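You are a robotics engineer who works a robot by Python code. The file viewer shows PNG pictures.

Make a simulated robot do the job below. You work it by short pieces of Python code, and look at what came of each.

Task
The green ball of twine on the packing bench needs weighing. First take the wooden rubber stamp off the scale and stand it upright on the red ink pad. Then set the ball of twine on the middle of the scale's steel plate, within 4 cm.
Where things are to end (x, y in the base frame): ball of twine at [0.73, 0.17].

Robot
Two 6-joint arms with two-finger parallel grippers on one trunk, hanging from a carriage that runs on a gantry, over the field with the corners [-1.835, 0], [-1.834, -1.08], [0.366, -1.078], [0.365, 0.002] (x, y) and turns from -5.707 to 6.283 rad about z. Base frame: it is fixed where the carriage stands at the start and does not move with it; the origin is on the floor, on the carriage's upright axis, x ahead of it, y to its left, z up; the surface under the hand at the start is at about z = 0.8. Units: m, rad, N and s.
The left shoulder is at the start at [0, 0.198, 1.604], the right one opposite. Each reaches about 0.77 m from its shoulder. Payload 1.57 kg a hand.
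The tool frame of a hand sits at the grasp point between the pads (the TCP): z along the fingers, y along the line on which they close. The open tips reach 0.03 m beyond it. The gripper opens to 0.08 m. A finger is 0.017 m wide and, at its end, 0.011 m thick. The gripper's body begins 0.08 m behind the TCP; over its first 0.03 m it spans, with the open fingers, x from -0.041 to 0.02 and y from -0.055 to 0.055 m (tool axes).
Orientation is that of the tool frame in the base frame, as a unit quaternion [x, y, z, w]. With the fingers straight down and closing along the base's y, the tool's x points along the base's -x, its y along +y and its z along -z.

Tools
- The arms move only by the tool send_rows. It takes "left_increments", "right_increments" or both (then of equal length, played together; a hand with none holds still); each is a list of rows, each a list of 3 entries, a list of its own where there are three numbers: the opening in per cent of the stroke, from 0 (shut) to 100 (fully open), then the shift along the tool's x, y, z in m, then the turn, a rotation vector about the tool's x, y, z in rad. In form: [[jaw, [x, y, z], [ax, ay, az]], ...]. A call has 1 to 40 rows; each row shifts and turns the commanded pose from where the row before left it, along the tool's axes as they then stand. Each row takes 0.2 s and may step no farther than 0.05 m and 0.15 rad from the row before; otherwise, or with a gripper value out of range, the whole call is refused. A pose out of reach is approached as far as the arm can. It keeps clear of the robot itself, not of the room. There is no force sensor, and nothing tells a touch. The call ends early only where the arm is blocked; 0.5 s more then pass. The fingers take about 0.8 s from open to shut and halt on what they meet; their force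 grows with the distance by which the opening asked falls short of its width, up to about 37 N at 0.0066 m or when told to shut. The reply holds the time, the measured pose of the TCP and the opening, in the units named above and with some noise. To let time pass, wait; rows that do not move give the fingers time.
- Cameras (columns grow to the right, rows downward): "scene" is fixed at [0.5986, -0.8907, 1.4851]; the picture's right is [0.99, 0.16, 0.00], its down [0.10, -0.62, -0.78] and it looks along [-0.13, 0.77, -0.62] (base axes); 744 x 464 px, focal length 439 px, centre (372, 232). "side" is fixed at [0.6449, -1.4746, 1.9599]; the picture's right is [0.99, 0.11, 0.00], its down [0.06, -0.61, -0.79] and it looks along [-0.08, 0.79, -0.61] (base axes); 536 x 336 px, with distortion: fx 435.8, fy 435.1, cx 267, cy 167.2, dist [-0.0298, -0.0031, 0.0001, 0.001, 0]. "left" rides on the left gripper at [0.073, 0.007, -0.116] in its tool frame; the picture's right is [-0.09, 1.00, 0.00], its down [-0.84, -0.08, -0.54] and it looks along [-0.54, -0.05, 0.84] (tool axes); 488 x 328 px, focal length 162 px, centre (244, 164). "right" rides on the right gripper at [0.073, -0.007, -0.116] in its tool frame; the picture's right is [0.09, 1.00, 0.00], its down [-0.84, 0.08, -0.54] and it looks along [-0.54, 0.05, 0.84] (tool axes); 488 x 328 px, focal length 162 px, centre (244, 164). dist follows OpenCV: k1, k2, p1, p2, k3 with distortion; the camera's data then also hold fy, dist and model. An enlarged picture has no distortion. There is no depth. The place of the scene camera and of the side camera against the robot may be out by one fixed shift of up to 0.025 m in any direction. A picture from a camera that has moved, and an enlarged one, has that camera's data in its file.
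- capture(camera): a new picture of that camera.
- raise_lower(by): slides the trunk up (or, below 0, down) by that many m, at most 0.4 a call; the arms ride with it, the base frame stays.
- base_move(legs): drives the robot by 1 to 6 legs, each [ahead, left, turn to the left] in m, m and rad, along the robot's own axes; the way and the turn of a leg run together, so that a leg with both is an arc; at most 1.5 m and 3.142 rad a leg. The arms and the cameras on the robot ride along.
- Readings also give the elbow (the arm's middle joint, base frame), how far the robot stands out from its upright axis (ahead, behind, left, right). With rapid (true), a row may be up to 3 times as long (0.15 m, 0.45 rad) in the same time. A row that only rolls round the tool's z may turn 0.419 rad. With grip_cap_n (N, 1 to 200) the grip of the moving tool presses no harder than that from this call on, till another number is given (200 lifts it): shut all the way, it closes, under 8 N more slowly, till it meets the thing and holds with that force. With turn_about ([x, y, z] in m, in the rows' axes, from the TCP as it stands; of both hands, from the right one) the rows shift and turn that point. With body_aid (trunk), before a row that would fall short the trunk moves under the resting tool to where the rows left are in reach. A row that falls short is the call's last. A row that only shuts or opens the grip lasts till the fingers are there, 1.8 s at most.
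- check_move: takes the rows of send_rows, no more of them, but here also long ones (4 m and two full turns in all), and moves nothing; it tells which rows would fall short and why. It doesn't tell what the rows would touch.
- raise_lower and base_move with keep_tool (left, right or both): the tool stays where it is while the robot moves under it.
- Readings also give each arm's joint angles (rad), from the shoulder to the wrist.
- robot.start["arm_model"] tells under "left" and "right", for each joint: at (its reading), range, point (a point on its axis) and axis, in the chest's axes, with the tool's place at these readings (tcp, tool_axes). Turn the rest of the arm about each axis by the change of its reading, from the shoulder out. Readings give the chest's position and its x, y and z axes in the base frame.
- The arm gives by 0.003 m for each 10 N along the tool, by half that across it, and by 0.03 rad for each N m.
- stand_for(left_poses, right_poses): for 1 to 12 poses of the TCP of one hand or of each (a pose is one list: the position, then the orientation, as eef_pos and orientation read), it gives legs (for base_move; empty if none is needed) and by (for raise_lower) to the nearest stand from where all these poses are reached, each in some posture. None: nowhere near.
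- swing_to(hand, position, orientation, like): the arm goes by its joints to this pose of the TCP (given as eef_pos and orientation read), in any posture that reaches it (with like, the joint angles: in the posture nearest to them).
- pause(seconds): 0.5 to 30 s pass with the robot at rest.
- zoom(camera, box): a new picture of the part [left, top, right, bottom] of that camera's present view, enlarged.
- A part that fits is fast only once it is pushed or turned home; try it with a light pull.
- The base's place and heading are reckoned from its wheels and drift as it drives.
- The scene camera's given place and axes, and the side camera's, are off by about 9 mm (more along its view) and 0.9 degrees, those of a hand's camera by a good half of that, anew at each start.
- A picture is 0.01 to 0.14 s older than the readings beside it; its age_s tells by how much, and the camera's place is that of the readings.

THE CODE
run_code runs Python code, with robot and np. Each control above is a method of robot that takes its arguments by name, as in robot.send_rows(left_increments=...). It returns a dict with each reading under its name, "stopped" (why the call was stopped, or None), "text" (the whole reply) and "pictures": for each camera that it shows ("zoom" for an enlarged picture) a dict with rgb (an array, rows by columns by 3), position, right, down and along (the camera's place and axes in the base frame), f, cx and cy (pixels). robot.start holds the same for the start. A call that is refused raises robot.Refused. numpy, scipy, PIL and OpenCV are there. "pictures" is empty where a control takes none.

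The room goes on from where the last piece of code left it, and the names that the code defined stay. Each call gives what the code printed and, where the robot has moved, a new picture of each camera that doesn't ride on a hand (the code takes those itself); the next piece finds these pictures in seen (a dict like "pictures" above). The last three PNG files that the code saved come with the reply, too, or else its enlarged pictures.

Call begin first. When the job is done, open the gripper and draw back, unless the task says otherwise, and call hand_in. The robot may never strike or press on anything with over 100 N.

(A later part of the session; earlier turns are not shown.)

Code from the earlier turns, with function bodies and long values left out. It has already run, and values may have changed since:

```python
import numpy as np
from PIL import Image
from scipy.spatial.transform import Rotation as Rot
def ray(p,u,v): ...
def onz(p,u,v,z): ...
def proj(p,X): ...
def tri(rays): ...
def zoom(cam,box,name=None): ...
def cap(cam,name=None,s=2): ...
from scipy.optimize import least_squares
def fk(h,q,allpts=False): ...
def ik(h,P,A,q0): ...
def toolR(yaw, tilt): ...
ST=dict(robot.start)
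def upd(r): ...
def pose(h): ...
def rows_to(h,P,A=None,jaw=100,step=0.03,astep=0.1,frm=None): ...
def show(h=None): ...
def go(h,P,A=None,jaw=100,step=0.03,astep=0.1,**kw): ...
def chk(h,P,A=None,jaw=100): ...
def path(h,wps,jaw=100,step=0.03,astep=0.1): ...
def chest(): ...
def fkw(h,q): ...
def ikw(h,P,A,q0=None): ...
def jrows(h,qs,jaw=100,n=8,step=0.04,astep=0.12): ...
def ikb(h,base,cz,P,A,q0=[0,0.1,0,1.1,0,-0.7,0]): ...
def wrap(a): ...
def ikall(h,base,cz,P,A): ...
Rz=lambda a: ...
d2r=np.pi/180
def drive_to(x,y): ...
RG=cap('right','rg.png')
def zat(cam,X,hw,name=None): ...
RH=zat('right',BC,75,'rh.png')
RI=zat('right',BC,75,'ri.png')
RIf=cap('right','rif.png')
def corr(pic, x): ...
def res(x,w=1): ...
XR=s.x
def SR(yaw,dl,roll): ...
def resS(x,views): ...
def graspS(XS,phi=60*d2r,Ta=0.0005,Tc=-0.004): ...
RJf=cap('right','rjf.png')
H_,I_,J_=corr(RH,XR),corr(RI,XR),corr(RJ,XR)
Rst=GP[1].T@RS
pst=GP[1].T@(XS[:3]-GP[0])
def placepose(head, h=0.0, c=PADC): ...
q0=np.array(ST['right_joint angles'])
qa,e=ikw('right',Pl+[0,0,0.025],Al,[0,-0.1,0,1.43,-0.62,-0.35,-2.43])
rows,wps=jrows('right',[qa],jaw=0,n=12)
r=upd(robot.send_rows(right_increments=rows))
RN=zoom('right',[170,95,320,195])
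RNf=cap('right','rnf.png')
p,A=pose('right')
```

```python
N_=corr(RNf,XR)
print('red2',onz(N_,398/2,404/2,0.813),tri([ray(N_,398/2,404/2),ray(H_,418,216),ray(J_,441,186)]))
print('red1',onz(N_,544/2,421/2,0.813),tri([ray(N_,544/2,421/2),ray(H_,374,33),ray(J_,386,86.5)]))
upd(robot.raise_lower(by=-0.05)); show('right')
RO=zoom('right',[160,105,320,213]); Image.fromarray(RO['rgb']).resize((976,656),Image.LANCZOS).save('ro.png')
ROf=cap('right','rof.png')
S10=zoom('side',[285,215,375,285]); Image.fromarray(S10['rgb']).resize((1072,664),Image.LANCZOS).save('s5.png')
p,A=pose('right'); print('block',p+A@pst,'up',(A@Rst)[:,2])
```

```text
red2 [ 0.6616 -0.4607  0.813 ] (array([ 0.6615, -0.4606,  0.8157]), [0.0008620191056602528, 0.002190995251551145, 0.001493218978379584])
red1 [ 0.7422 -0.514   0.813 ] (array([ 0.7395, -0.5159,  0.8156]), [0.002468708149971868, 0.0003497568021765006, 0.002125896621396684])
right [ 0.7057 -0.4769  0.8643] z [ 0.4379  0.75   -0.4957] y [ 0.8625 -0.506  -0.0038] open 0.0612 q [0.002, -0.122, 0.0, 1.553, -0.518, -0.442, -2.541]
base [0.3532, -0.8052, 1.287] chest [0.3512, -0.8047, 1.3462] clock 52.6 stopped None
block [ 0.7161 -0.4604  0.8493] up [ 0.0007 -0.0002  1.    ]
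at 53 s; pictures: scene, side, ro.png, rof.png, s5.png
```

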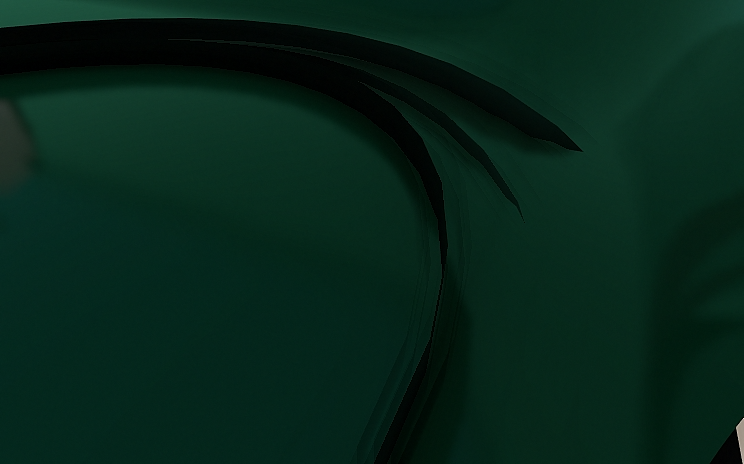

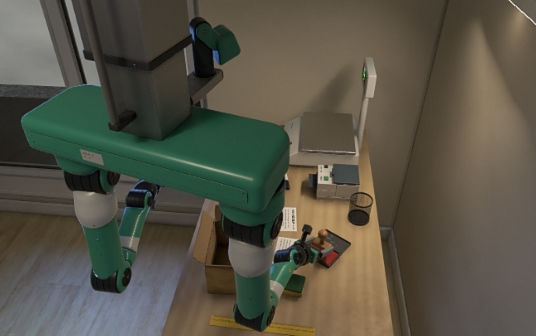

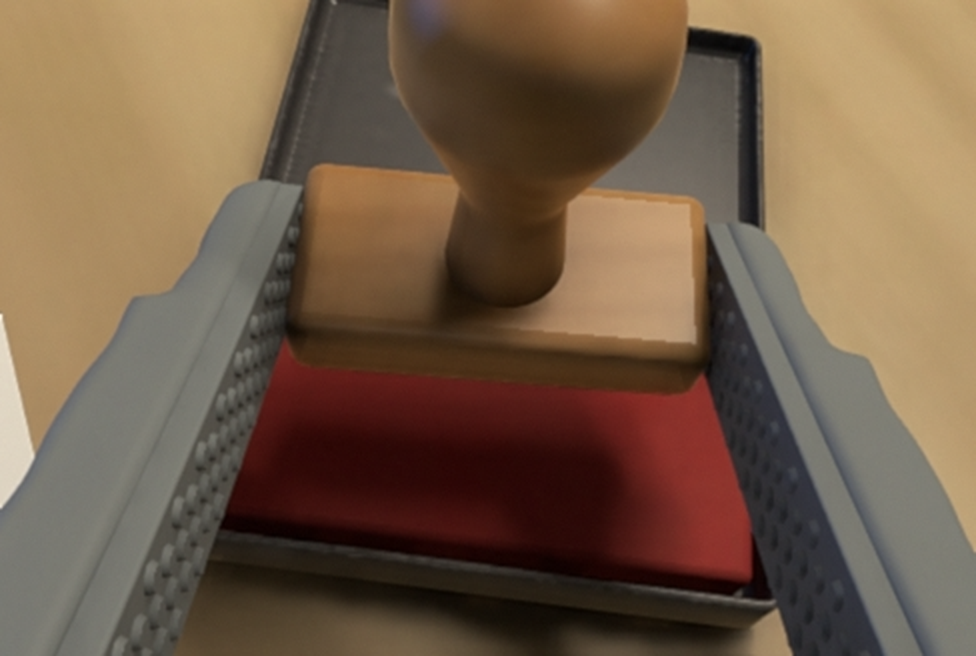

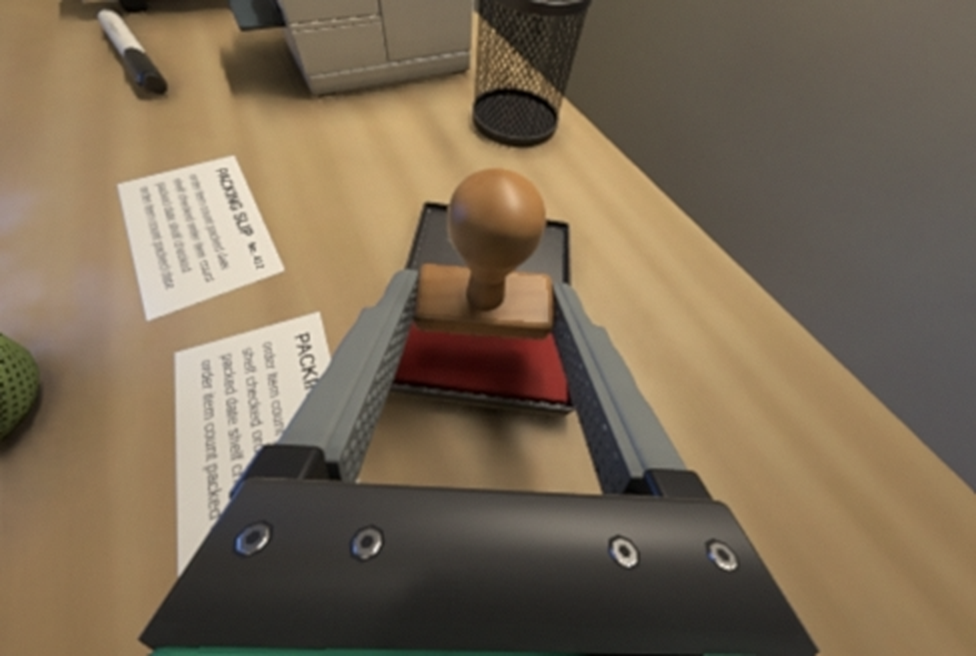

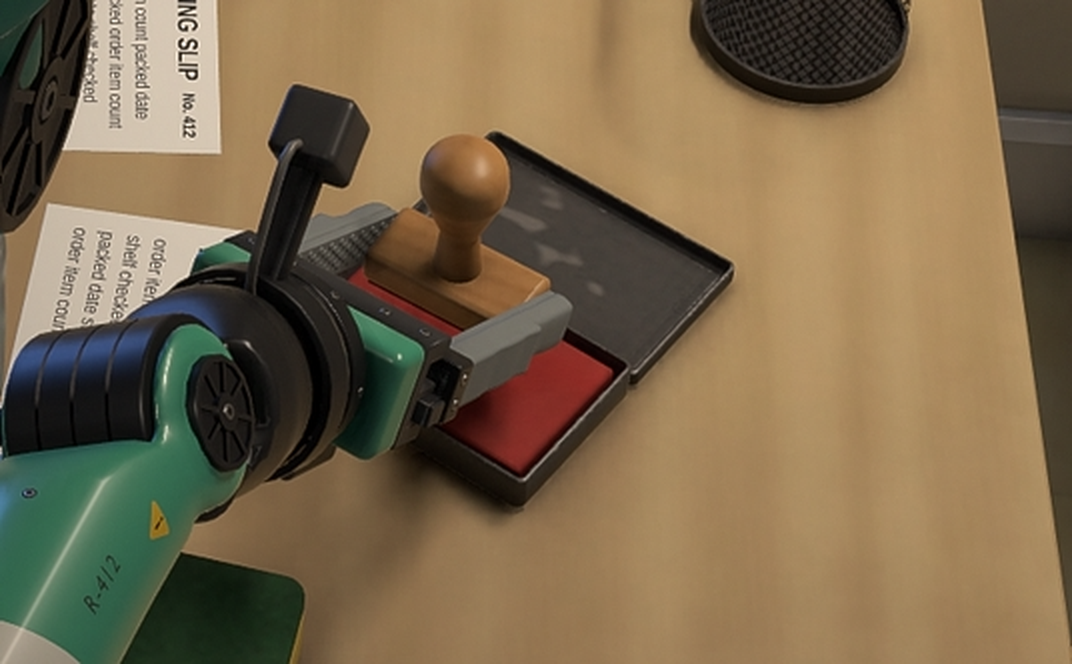

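```python
O_=corr(ROf,XR)
print('red1',tri([ray(N_,544/2,421/2),ray(corr(RO,XR),751/2,576/2)]))
print('paper',tri([ray(N_,172/2,234/2),ray(O_,118/2,184/2)]),tri([ray(N_,314/2,309/2),ray(O_,284/2,271/2)]),tri([ray(N_,207/2,353/2),ray(O_,147/2,320/2)]))
p,A=pose('right'); bc=p+A@pst
go('right',p+np.array([0.717,-0.4625,0.8295])-bc,A,jaw=0,step=0.005); show('right')
p,A=pose('right'); print('block',p+A@pst,'up',(A@Rst)[:,2])
RP=zoom('right',[160,105,320,213]); Image.fromarray(RP['rgb']).resize((976,656),Image.LANCZOS).save('ro.png')
S11=zoom('side',[285,215,375,285]); Image.fromarray(S11['rgb']).resize((1072,664),Image.LANCZOS).save('s5.png')
```

```text
red1 (array([ 0.7365, -0.5153,  0.8304]), [0.000276081375971503, 0.0002760813759715171])
paper (array([ 0.5443, -0.2338,  0.7976]), [0.000334558116032238, 0.0003345581160322474]) (array([ 0.6286, -0.351 ,  0.7909]), [8.590360062925081e-05, 8.590360062921107e-05]) (array([ 0.5538, -0.3609,  0.7969]), [0.00020907484023905575, 0.00020907484023925947])
right [ 0.7077 -0.4792  0.8447] z [ 0.4379  0.75   -0.4957] y [ 0.8625 -0.506  -0.0038] open 0.0612 q [0.009, -0.106, 0.0, 1.45, -0.611, -0.365, -2.442]
base [0.3532, -0.8052, 1.287] chest [0.3512, -0.8048, 1.3463] clock 53.9 stopped None
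block [ 0.7181 -0.4627  0.8297] up [ 0.0007 -0.0002  1.    ]
at 54 s; pictures: scene, side, ro.png, s5.png
```

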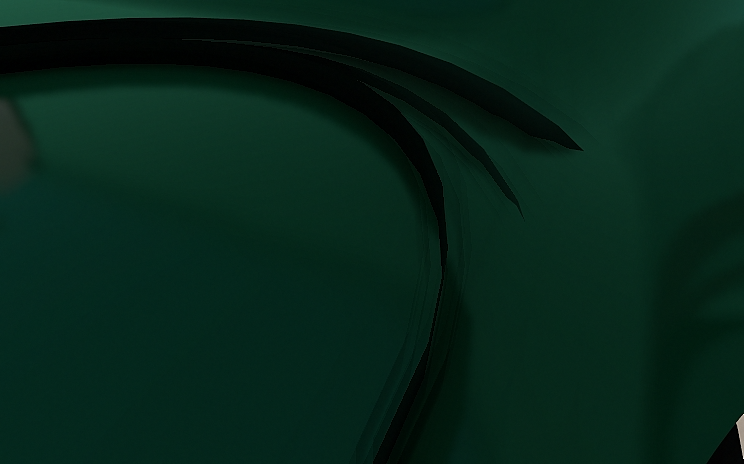

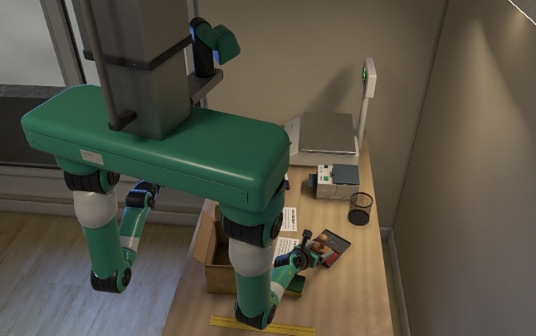

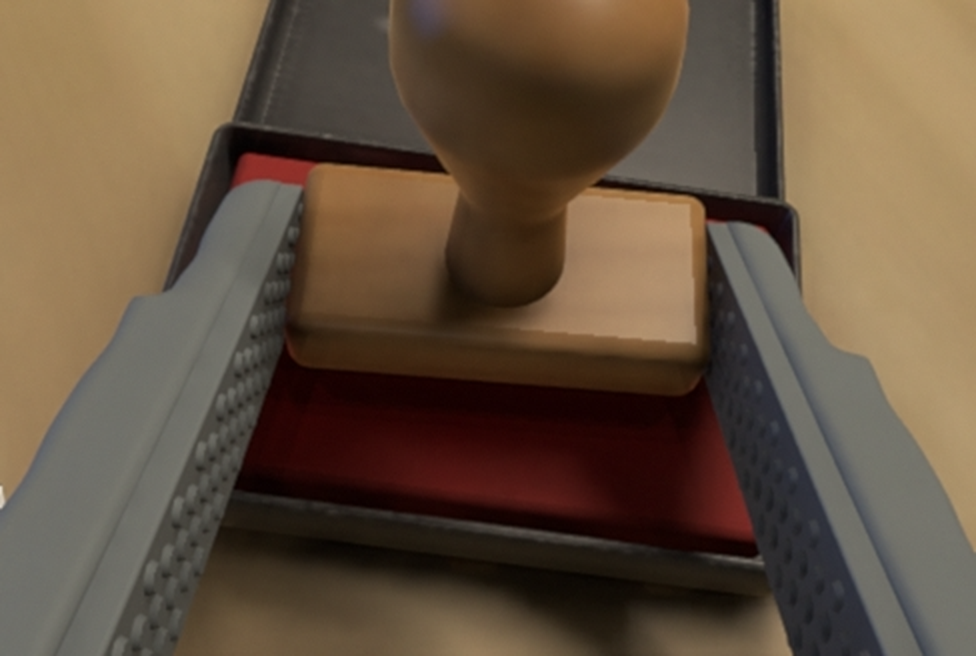

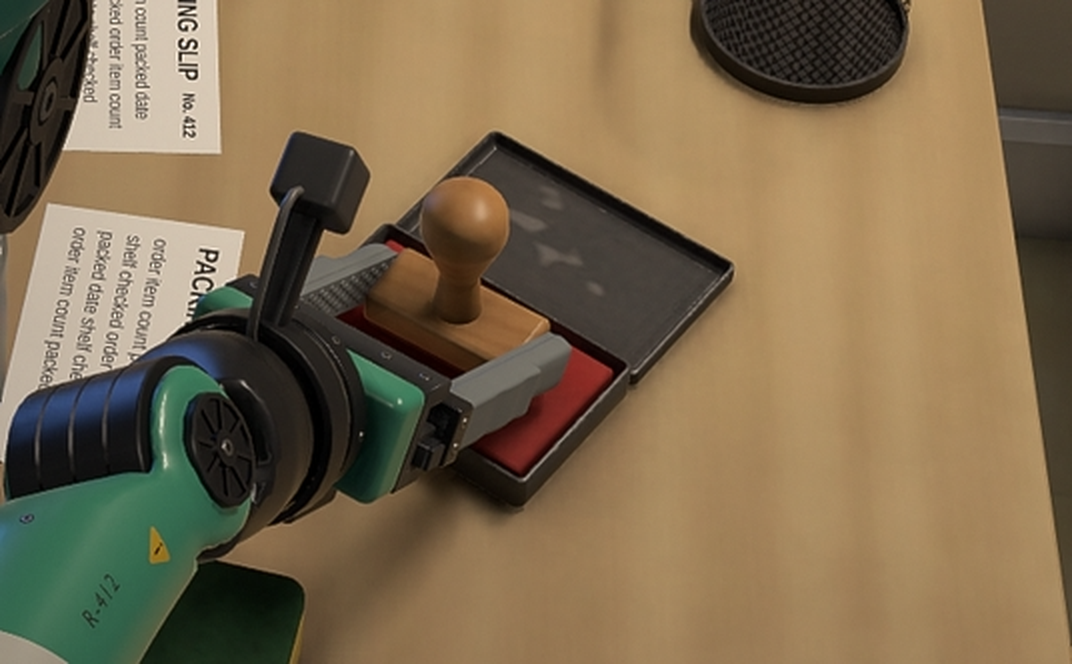

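```python
P_=corr(RP,XR)
for z in (0.810,0.813,0.816):
    a,b=onz(P_,218/2,124/2,z),onz(P_,798/2,204/2,z); print(z,a,b,np.linalg.norm(a-b))
print('far rim tri',tri([ray(P_,222/2,126/2),ray(corr(RH,XR),608/2,510/2),ray(corr(RI,XR),620/2,427/2)]))
import cv2
def shiftpx(a,b,box):
    x0,y0,x1,y1=box
    ga=cv2.cvtColor(a['rgb'],cv2.COLOR_RGB2GRAY)[y0:y1,x0:x1].astype(np.float32); gb=cv2.cvtColor(b['rgb'],cv2.COLOR_RGB2GRAY)[y0:y1,x0:x1].astype(np.float32)
    w=np.eye(2,3,dtype=np.float32)
    try: _,w=cv2.findTransformECC(ga,gb,w,cv2.MOTION_TRANSLATION,(3,100,1e-6),None,3)
    except Exception as e: return None
    return w[:,2]
prev=RP
for i in range(3):
    p,A=pose('right')
    upd(robot.send_rows(right_increments=[[0,(A.T@np.array([0,0,-0.0015])).tolist(),[0,0,0]]]))
    cur=zoom('right',[160,105,320,213]); p,A=pose('right')
    print(i,p+A@pst,(A@Rst)[:,2],'lid',shiftpx(prev,cur,(95,10,170,75)),'knob',shiftpx(prev,cur,(180,0,360,110)))
    prev=cur
Image.fromarray(cur['rgb']).resize((976,656),Image.LANCZOS).save('ro.png')
```

```text
0.81 [ 0.6945 -0.3981  0.81  ] [ 0.7869 -0.4604  0.81  ] 0.11141231191809192
0.813 [ 0.694  -0.4008  0.813 ] [ 0.7846 -0.4618  0.813 ] 0.10915495560179578
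0.816 [ 0.6936 -0.4034  0.816 ] [ 0.7823 -0.4632  0.816 ] 0.10689759928549956
far rim tri (array([ 0.6938, -0.4042,  0.8162]), [0.00027880127768544307, 0.0010120836227568402, 0.0008905011347117717])
0 [ 0.7175 -0.4619  0.8282] [-0.0045 -0.0015  1.    ] lid [-0.5482 -2.7117] knob [ 0.0938 -0.5457]
1 [ 0.7174 -0.4638  0.8259] [-0.0011 -0.0004  1.    ] lid [-0.8047 -3.6487] knob [ 0.14   -1.1156]
2 [ 0.7176 -0.4631  0.8248] [-0.0026 -0.0013  1.    ] lid [-0.3505 -2.901 ] knob [ 0.182  -0.8618]
at 55 s; pictures: scene, side, ro.png
```

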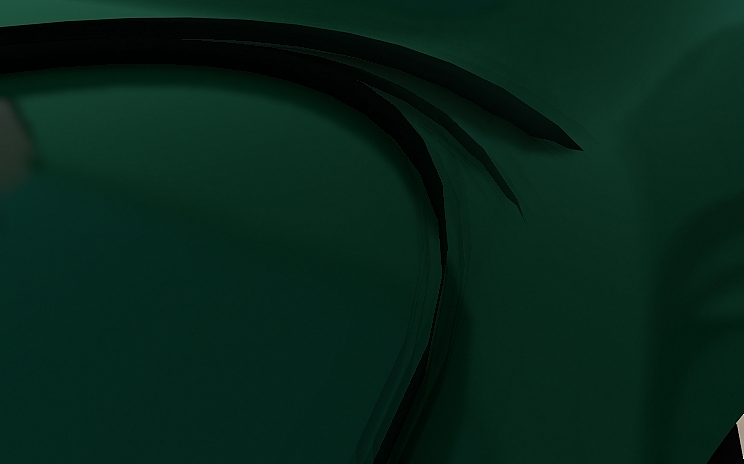

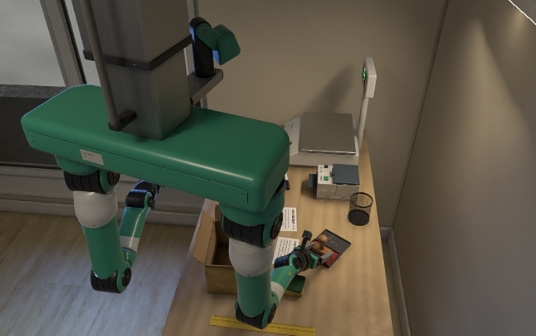

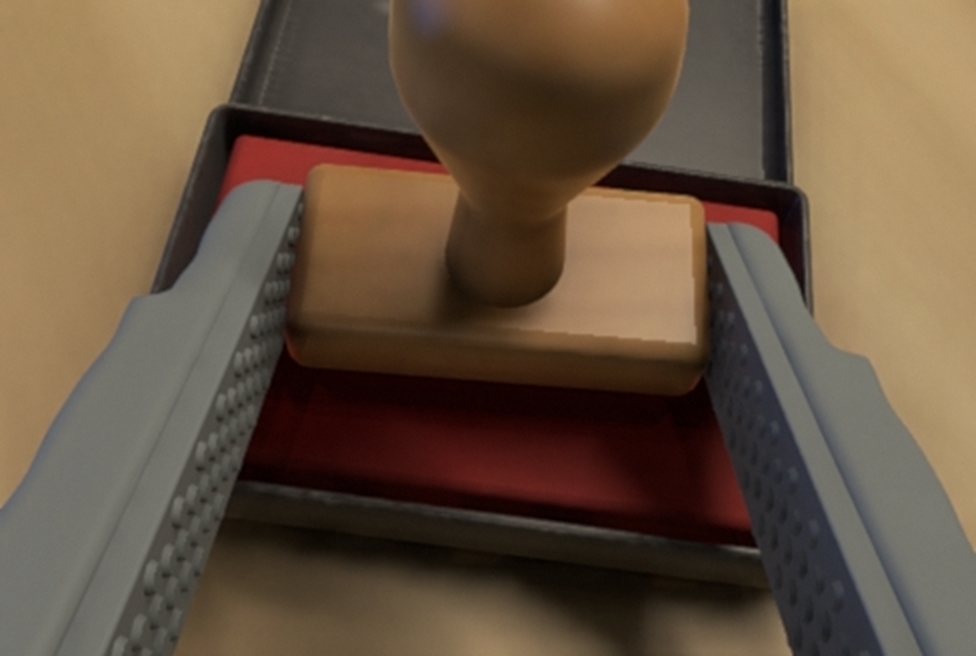

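```python
for i in range(3):
    p0,A=pose('right')
    upd(robot.send_rows(right_increments=[[0,(A.T@np.array([0,0,-0.0015])).tolist(),[0,0,0]]]))
    cur=zoom('right',[160,105,320,213]); p,A=pose('right')
    sh=shiftpx(prev,cur,(95,10,170,75))
    print(i,p+A@pst,(A@Rst)[:,2],'lid',sh,'block',shiftpx(prev,cur,(150,90,350,190)),ST['right_joint angles'])
    prev=cur
    if sh is not None and abs(sh[1])<1.5: break
Image.fromarray(cur['rgb']).resize((976,656),Image.LANCZOS).save('ro.png')
S11=zoom('side',[285,215,375,285]); Image.fromarray(S11['rgb']).resize((1072,664),Image.LANCZOS).save('s5.png')
```

```text
0 [ 0.7171 -0.4625  0.823 ] [-0.0026 -0.0013  1.    ] lid [-0.3838 -2.5067] block [ 0.1018 -0.292 ] [0.009, -0.098, 0.0, 1.415, -0.658, -0.342, -2.393]
1 [ 0.7179 -0.4622  0.8214] [-0.0011 -0.0004  1.    ] lid [-0.3434 -1.9696] block [ 0.1373 -0.3923] [0.009, -0.096, 0.0, 1.407, -0.667, -0.337, -2.381]
2 [ 0.7173 -0.4625  0.8204] [-0.0036 -0.003   1.    ] lid [-0.5261 -2.1473] block [ 0.088  -0.2295] [0.009, -0.094, 0.0, 1.4, -0.679, -0.333, -2.368]
at 57 s; pictures: scene, side, ro.png, s5.png
```

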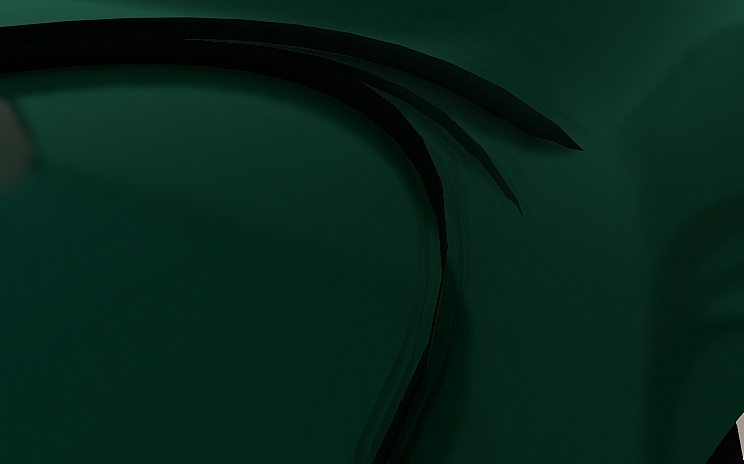

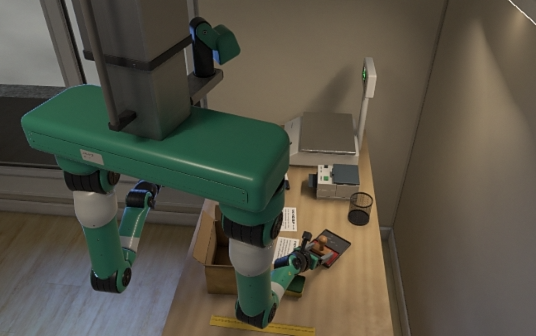

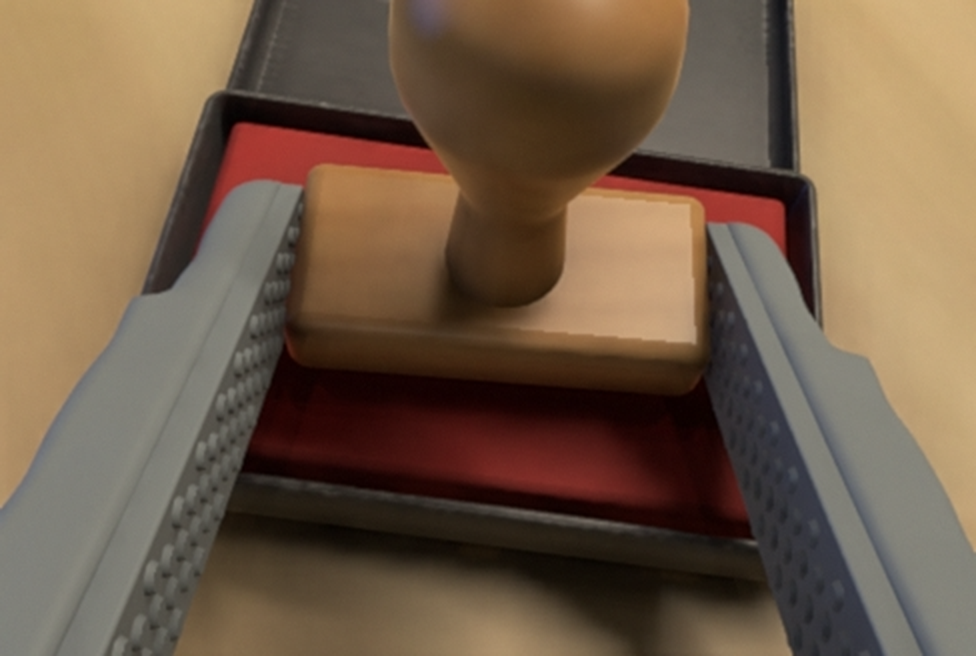

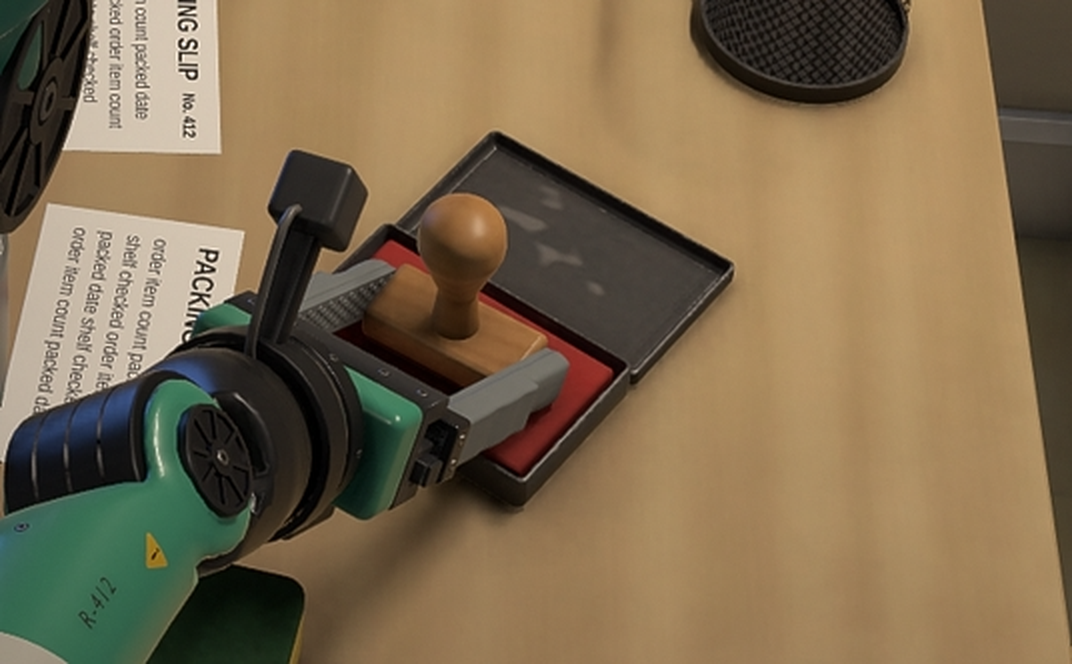

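```python
C_=corr(cur,XR)
for z in (0.806,0.809,0.812):
    a,b=onz(C_,208/2,92/2,z),onz(C_,816/2,178/2,z); c,d=onz(C_,234/2,123/2,z),onz(C_,784/2,202/2,z); print(z,np.linalg.norm(a-b),np.linalg.norm(c-d))
for i in range(2):
    p0,A=pose('right')
    upd(robot.send_rows(right_increments=[[0,(A.T@np.array([0,0,-0.0015])).tolist(),[0,0,0]]]))
    cur=zoom('right',[160,105,320,213]); p,A=pose('right')
    sh=shiftpx(prev,cur,(95,10,170,75))
    print(i,p+A@pst,(A@Rst)[:,2],'lid',sh,'near',shiftpx(prev,cur,(140,215,360,300)),ST['right_joint angles'])
    prev=cur
    if sh is not None and abs(sh[1])<1.2: break
Image.fromarray(cur['rgb']).resize((976,656),Image.LANCZOS).save('ro.png')
```

```text
0.806 0.11567993349224448 0.10293212476659802
0.809 0.113269332026292 0.10078716908271008
0.812 0.11085873056033947 0.09864221339882223
0 [ 0.7173 -0.4623  0.8203] [-0.0056 -0.005   1.    ] lid [ 0.0186 -0.0055] near [ 0.1779 -0.24  ] [0.009, -0.094, 0.0, 1.395, -0.696, -0.326, -2.353]
at 57 s; pictures: scene, side, ro.png
```

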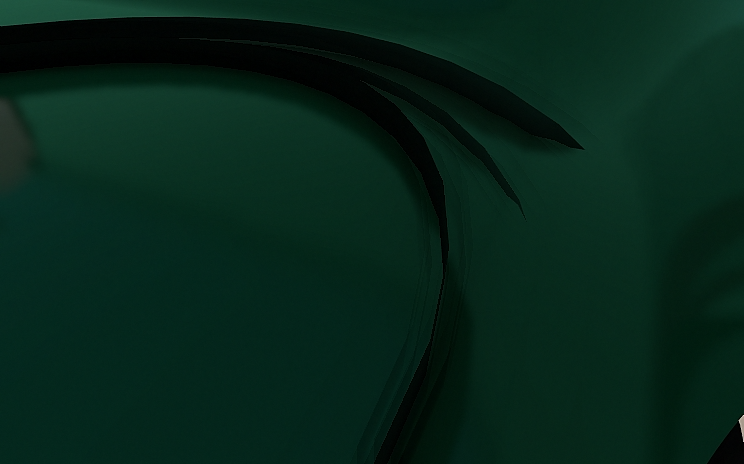

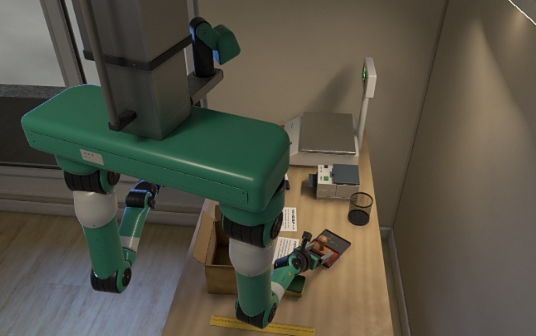

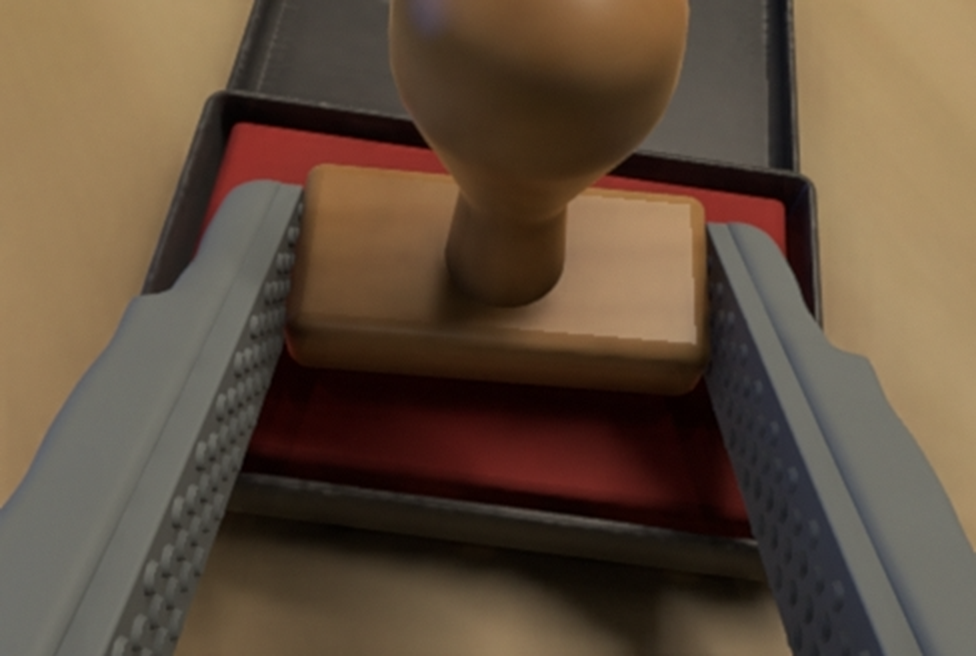

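```python
p,A=pose('right')
upd(robot.send_rows(right_increments=[[0,(A.T@np.array([0,0,0.001])).tolist(),[0,0,0]]]))
upd(robot.send_rows(right_increments=[[92,[0,0,0],[0,0,0]]])); show('right')
RQ=zoom('right',[160,105,320,213]); Image.fromarray(RQ['rgb']).resize((976,656),Image.LANCZOS).save('ro.png')
p,A=pose('right')
print(ST['right_opening'])
if ST['right_opening']>0.07:
    P=p-0.025*A[:,2]+[0,0,0.015]; print(ikw('right',P,A))
    go('right',P,A,jaw=92,step=0.008)
    upd(robot.raise_lower(by=0.10)); show('right')
RR=cap('right','rr.png')
S12=zoom('side',[285,215,375,285]); Image.fromarray(S12['rgb']).resize((1072,664),Image.LANCZOS).save('s5.png')
```

```text
right [ 0.7069 -0.4793  0.8352] z [ 0.4428  0.7519 -0.4885] y [ 0.8616 -0.5076 -0.0002] open 0.0739 q [0.009, -0.099, 0.0, 1.398, -0.7, -0.325, -2.349]
base [0.3532, -0.8052, 1.287] chest [0.3514, -0.8047, 1.3463] clock 58.4 stopped None
0.0739
(array([-0.0175, -0.1946,  0.    ,  1.6055, -0.5783, -0.429 , -2.4744]), 2.354108823687159e-10)
right [ 0.697  -0.4983  0.9611] z [ 0.4399  0.7511 -0.4923] y [ 0.8624 -0.5062 -0.0016] open 0.0739 q [-0.019, -0.195, 0.0, 1.609, -0.572, -0.435, -2.48]
base [0.3532, -0.8052, 1.287] chest [0.3516, -0.8045, 1.4435] clock 61.6 stopped None
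at 62 s; pictures: scene, side, ro.png, rr.png, s5.png
```

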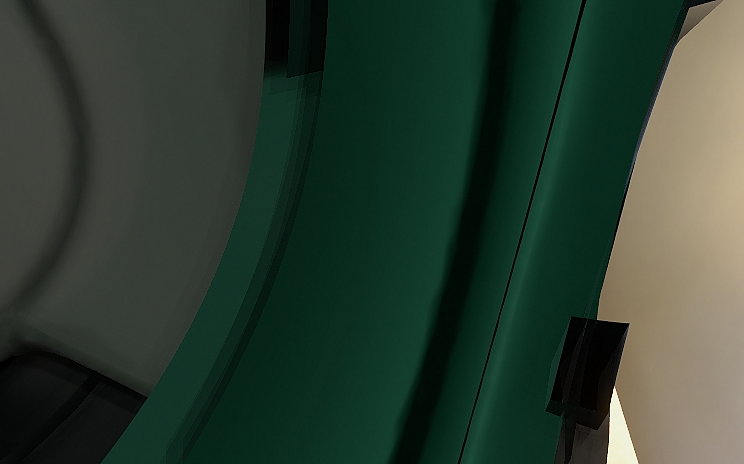

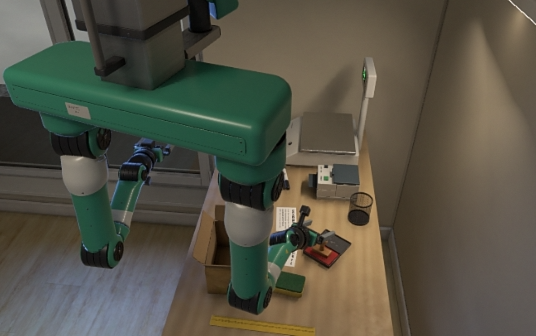

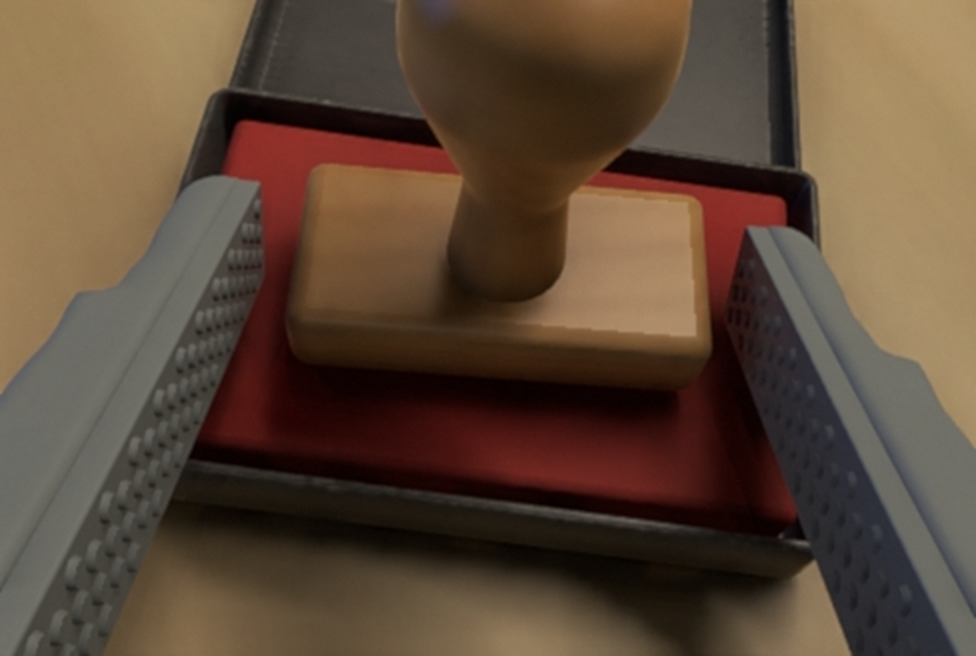

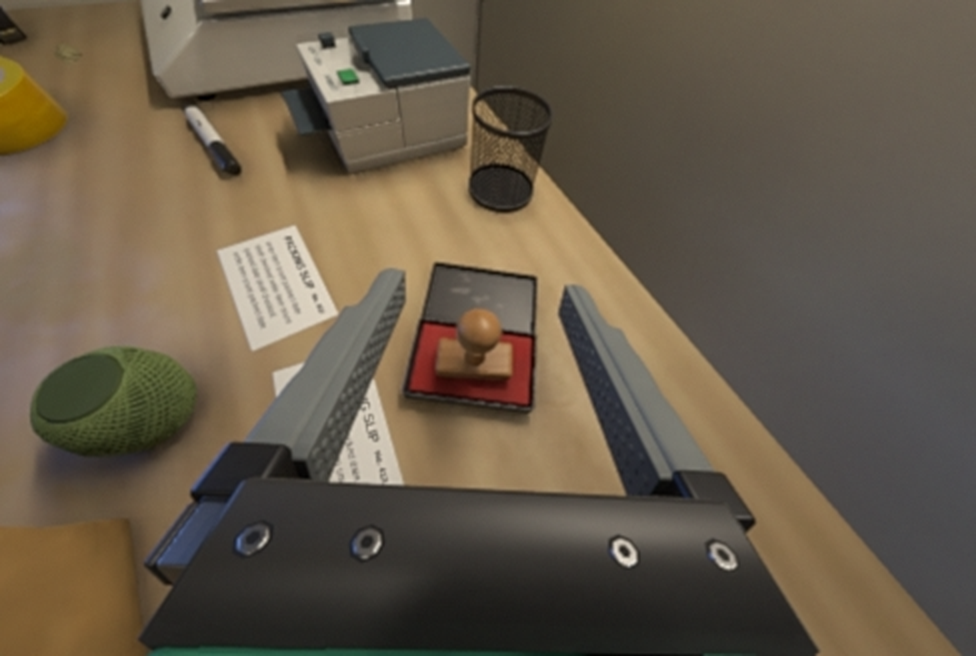

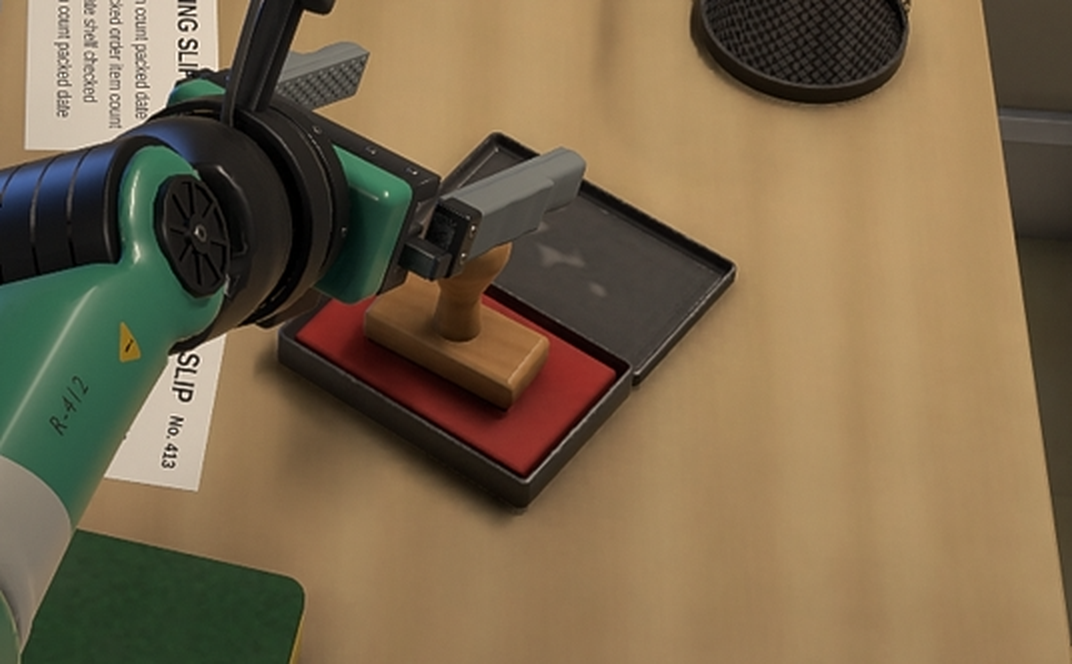

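```python
R_=corr(RR,XR)
print('twine top',tri([ray(R_,80/2,388/2),ray(corr(RG,XR),676/2,108/2)]))
print('twine mid',tri([ray(R_,122/2,400/2),ray(corr(RG,XR),669/2,89/2),ray(corr(RIf,XR),669/2,290/2),ray(corr(RJf,XR),676/2,341/2)]))
upd(robot.raise_lower(by=0.17))
rows,wps=jrows('right',[[0.3,-0.35,0,2.2,-0.5,-0.5,-2.5]],jaw=100,n=8)
print(wps[-1][0],robot.check_move(right_increments=rows)['text'])
upd(robot.send_rows(right_increments=rows)); show()
```

```text
twine top (array([ 0.5158, -0.4144,  0.8973]), [4.350202368296538e-05, 4.350202368305326e-05])
twine mid (array([ 0.4829, -0.3836,  0.8293]), [0.0005141826265870625, 0.00201165726231895, 0.0006775433133532152, 0.001747094165578506])
[ 0.7957 -0.5743  1.3149] every row is in reach
left [ 0.1745 -0.3511  1.3424] z [ 0.0399  0.992  -0.1198] y [-0.9992  0.0399 -0.0024] open 0.0798 q [0.257, -0.298, 0.0, 2.244, 0.019, -0.497, -0.016]
right [ 0.7926 -0.5744  1.3172] z [ 0.7252  0.67   -0.1587] y [ 0.6527 -0.7423 -0.1513] open 0.08 q [0.278, -0.356, 0.0, 2.211, -0.543, -0.515, -2.461]
base [0.3532, -0.8052, 1.287] chest [0.3512, -0.8046, 1.6143] clock 66.3 stopped None
at 66 s; pictures: scene, side
```

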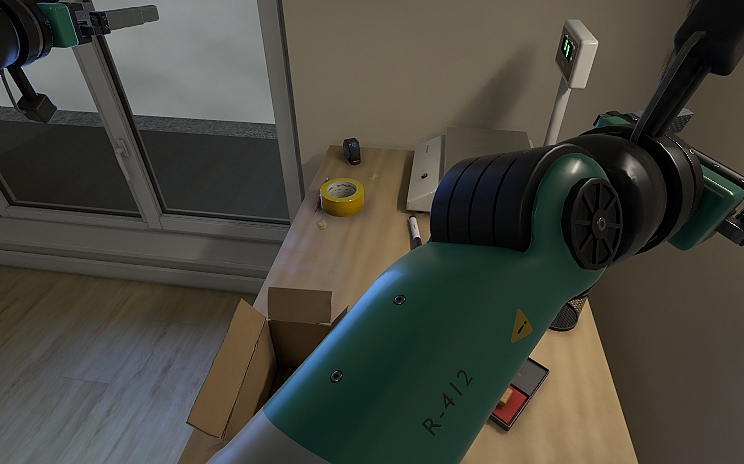

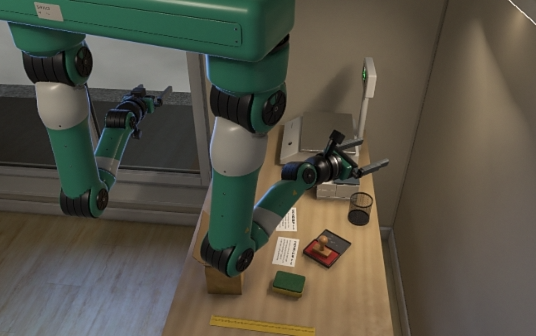

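```python
drive_to(0.24,-0.50)
upd(robot.base_move(legs=[[0,0,-0.785-ST['robot x, y, heading'][2]]]))
drive_to(0.235,-0.16); show()
TW=np.array([0.483,-0.384,0.829])
b=ST['robot x, y, heading']
for hd in (-70,-60):
    At=toolR(hd*d2r,0.55)
    for cz in (1.44,1.47): print(hd,cz,ikb('left',b,cz,TW-0.015*At[:,2],At),ikb('left',b,cz,TW-0.10*At[:,2],At))
As=toolR(25*d2r,0.55)
for cz in (1.54,1.58,1.62): print(cz,ikb('left',b,cz,[0.723,0.167,0.945],As),ikb('left',b,cz,[0.723,0.167,0.99],As))
```

```text
left [ 0.7215 -0.2147  1.343 ] z [ 0.8618 -0.4923 -0.1219] y [ 0.4957  0.8685 -0.0031] open 0.0798 q [0.257, -0.298, 0.0, 2.244, 0.021, -0.497, -0.016]
right [ 0.2392 -0.6596  1.3175] z [ 0.2592 -0.9528 -0.1581] y [-0.9599 -0.236  -0.1515] open 0.08 q [0.278, -0.354, 0.0, 2.21, -0.55, -0.513, -2.456]
base [0.2337, -0.1644, -0.767] chest [0.2371, -0.1633, 1.614] clock 76.0 stopped None
-70 1.44 (array([-0.53,  0.03,  0.  ,  1.23, -0.06, -0.71,  0.12]), 0.0) (array([-0.55, -0.21,  0.  ,  1.75, -0.06, -0.96,  0.11]), 0.0115)
-70 1.47 (array([-0.53,  0.09,  0.  ,  1.  , -0.08, -0.55,  0.14]), 0.0) (array([-0.55, -0.17,  0.  ,  1.63, -0.06, -0.91,  0.12]), 0.0)
-60 1.44 (array([-0.62,  0.04,  0.  ,  1.21, -0.26, -0.75,  0.48]), 0.0) (array([-0.66, -0.19,  0.  ,  1.71, -0.23, -0.96,  0.46]), 0.0188)
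-60 1.47 (array([-0.62,  0.11,  0.  ,  0.98, -0.32, -0.59,  0.56]), 0.0) (array([-0.68, -0.15,  0.  ,  1.61, -0.25, -0.96,  0.5 ]), 0.0002)
1.54 (array([ 1.28,  0.12,  0.  ,  1.13,  0.06, -0.7 , -0.12]), 0.0) (array([ 1.28,  0.06,  0.  ,  1.41,  0.05, -0.92, -0.1 ]), 0.0)
1.58 (array([ 1.28,  0.23,  0.  ,  0.77,  0.09, -0.45, -0.15]), 0.0) (array([ 1.28,  0.11,  0.  ,  1.17,  0.06, -0.73, -0.11]), 0.0)
1.62 (array([ 1.28,  0.42,  0.  ,  0.25,  0.31, -0.13, -0.38]), 0.0165) (array([ 1.28,  0.21,  0.  ,  0.83,  0.09, -0.49, -0.14]), 0.0)
at 76 s; pictures: scene, side
```

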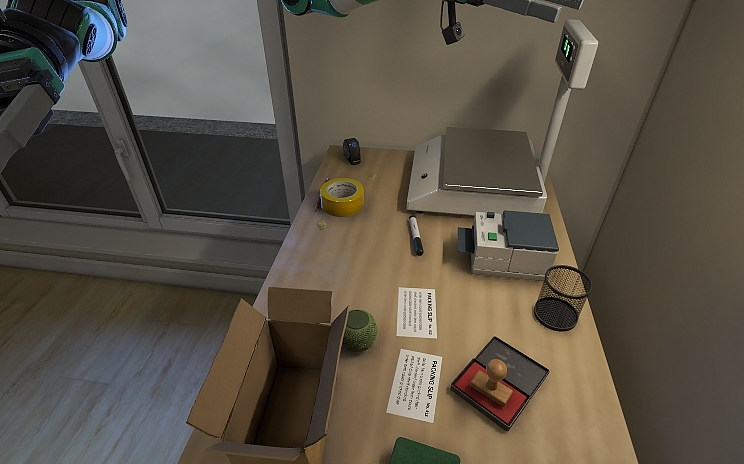

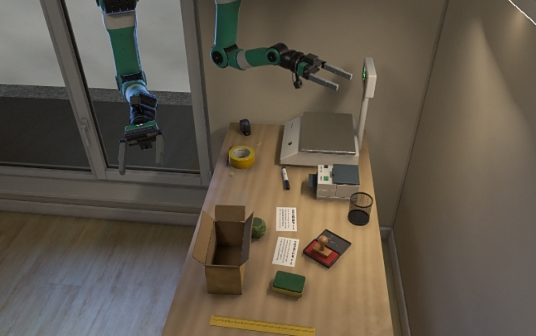

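```python
rows,wps=jrows('left',[[-0.55,-0.15,0,1.58,-0.06,-0.88,0.12]],jaw=100,n=10)
print(wps[-1][0],len(rows),robot.check_move(left_increments=rows)['text'])
upd(robot.send_rows(left_increments=rows)); show('left')
upd(robot.raise_lower(by=-0.06)); show('left')
LG=zat('left',TW,75); Image.fromarray(LG['rgb']).resize((976,656),Image.LANCZOS).save('lg.png')
LT=zoom('left',[170,115,320,215]); Image.fromarray(LT['rgb']).resize((976,656),Image.LANCZOS).save('lt.png')
PT=pose('left')
LGf=cap('left','lgf.png')
```

```text
[ 0.4698 -0.3394  1.0526] 18 every row is in reach
left [ 0.4685 -0.3389  1.0511] z [ 0.1811 -0.4965 -0.8489] y [ 0.9384  0.3455 -0.0018] open 0.0798 q [-0.56, -0.15, 0.0, 1.574, -0.073, -0.871, 0.138]
base [0.2336, -0.164, -0.767] chest [0.237, -0.1629, 1.614] clock 80.2 stopped None
left [ 0.4686 -0.3378  0.9919] z [ 0.1791 -0.4955 -0.8499] y [ 0.9391  0.3437 -0.0025] open 0.0798 q [-0.557, -0.15, 0.0, 1.566, -0.068, -0.864, 0.133]
base [0.2336, -0.164, -0.767] chest [0.2377, -0.1631, 1.5571] clock 81.6 stopped None
at 82 s; pictures: scene, side, lg.png, lt.png, lgf.png
```

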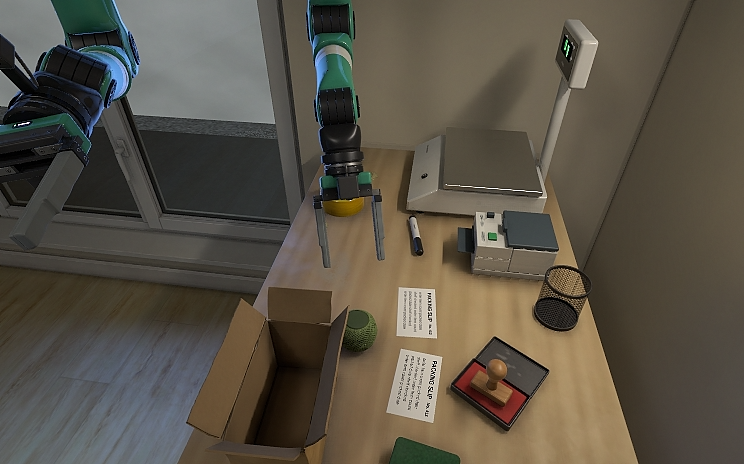

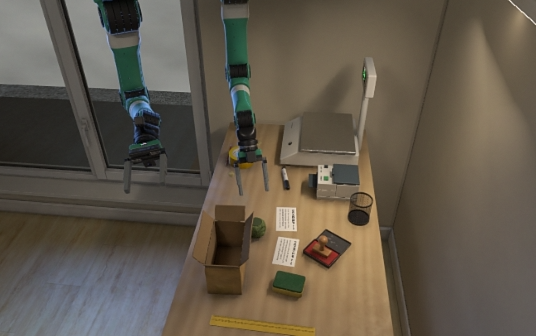

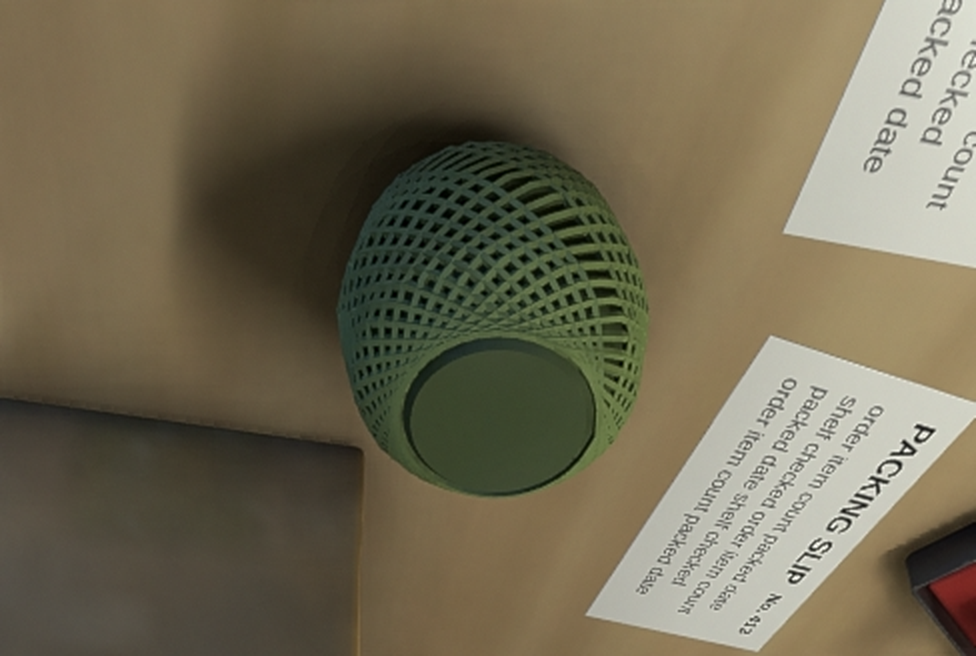

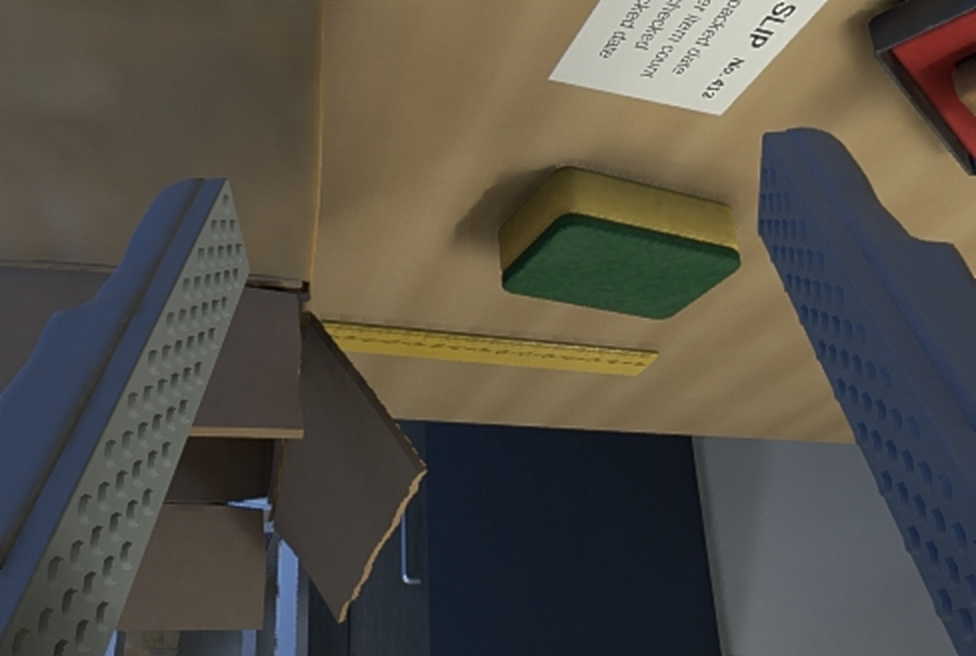

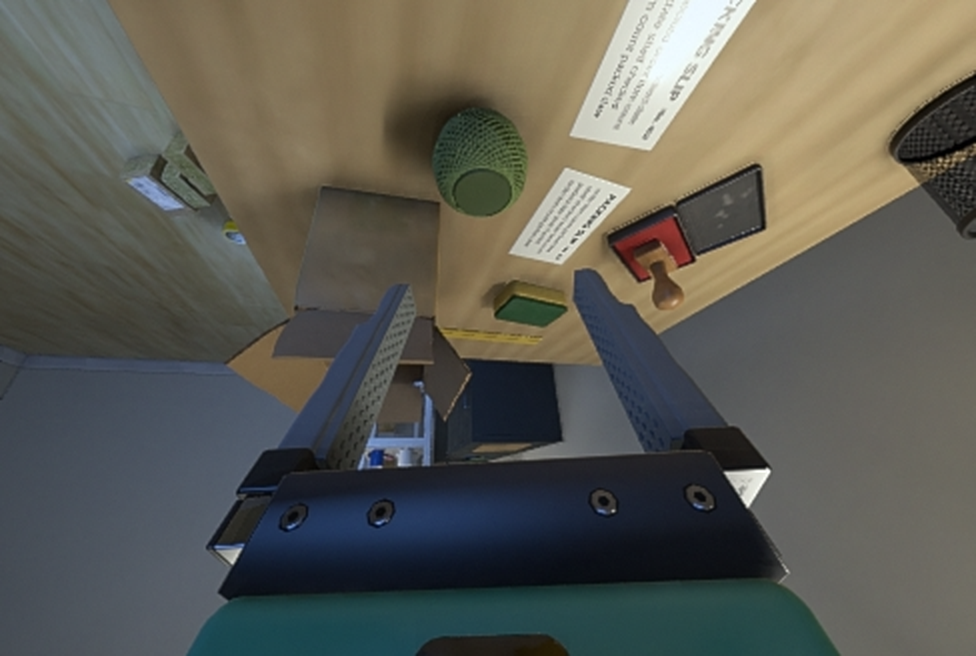

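```python
p,A=PT
tipsL=[((0.0085,-0.04,0.03),(227,178)),((-0.0085,-0.04,0.03),(249,272)),((0.0085,0.04,0.03),(763,134)),((-0.0085,0.04,0.03),(758,231))]
linesL=[((0.0085,-0.04),(0,640)),((-0.0085,-0.04),(108,655)),((0.0085,0.04),(976,590)),((-0.0085,0.04),(942,655))]
def resL(x):
    c=corr(LT,x); r=[]
    for X,uv in tipsL: r+=list((2*proj(c,p+A@np.array(X))-uv)/4)
    for (a,b),uv in linesL:
        u0=2*proj(c,p+A@np.array([a,b,0.03]));u1=2*proj(c,p+A@np.array([a,b,-0.02]));d=(u1-u0)/np.linalg.norm(u1-u0)
        e=np.array(uv)-u0; r.append((d[0]*e[1]-d[1]*e[0])/10)
    return np.r_[r,x[:3]/0.005,x[3:]/0.007]
s=least_squares(resL,np.zeros(6),x_scale=0.01); XL=s.x; print(XL,s.fun)
upd(robot.raise_lower(by=-0.085)); show('left')
LH=zat('left',TW,75); Image.fromarray(LH['rgb']).resize((976,656),Image.LANCZOS).save('lh.png')
Z5=zoom('scene',[300,250,420,370],'z5.png')
```

```text
[-0.0014 -0.0002  0.0006 -0.0072 -0.0093 -0.0045] [-0.0415 -0.2542  0.3837  0.2915 -0.789  -0.1384 -0.9588  0.9454  0.073
 -0.1589  2.4774 -0.4459 -0.2849 -0.0352  0.1226 -1.0306 -1.3234 -0.6422]
left [ 0.4698 -0.339   0.9068] z [ 0.1795 -0.4961 -0.8495] y [ 0.9389  0.3441 -0.0026] open 0.0798 q [-0.557, -0.15, 0.0, 1.567, -0.068, -0.864, 0.133]
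base [0.2336, -0.164, -0.767] chest [0.2376, -0.1623, 1.4712] clock 83.2 stopped None
at 83 s; pictures: scene, side, lh.png, z5.png
```

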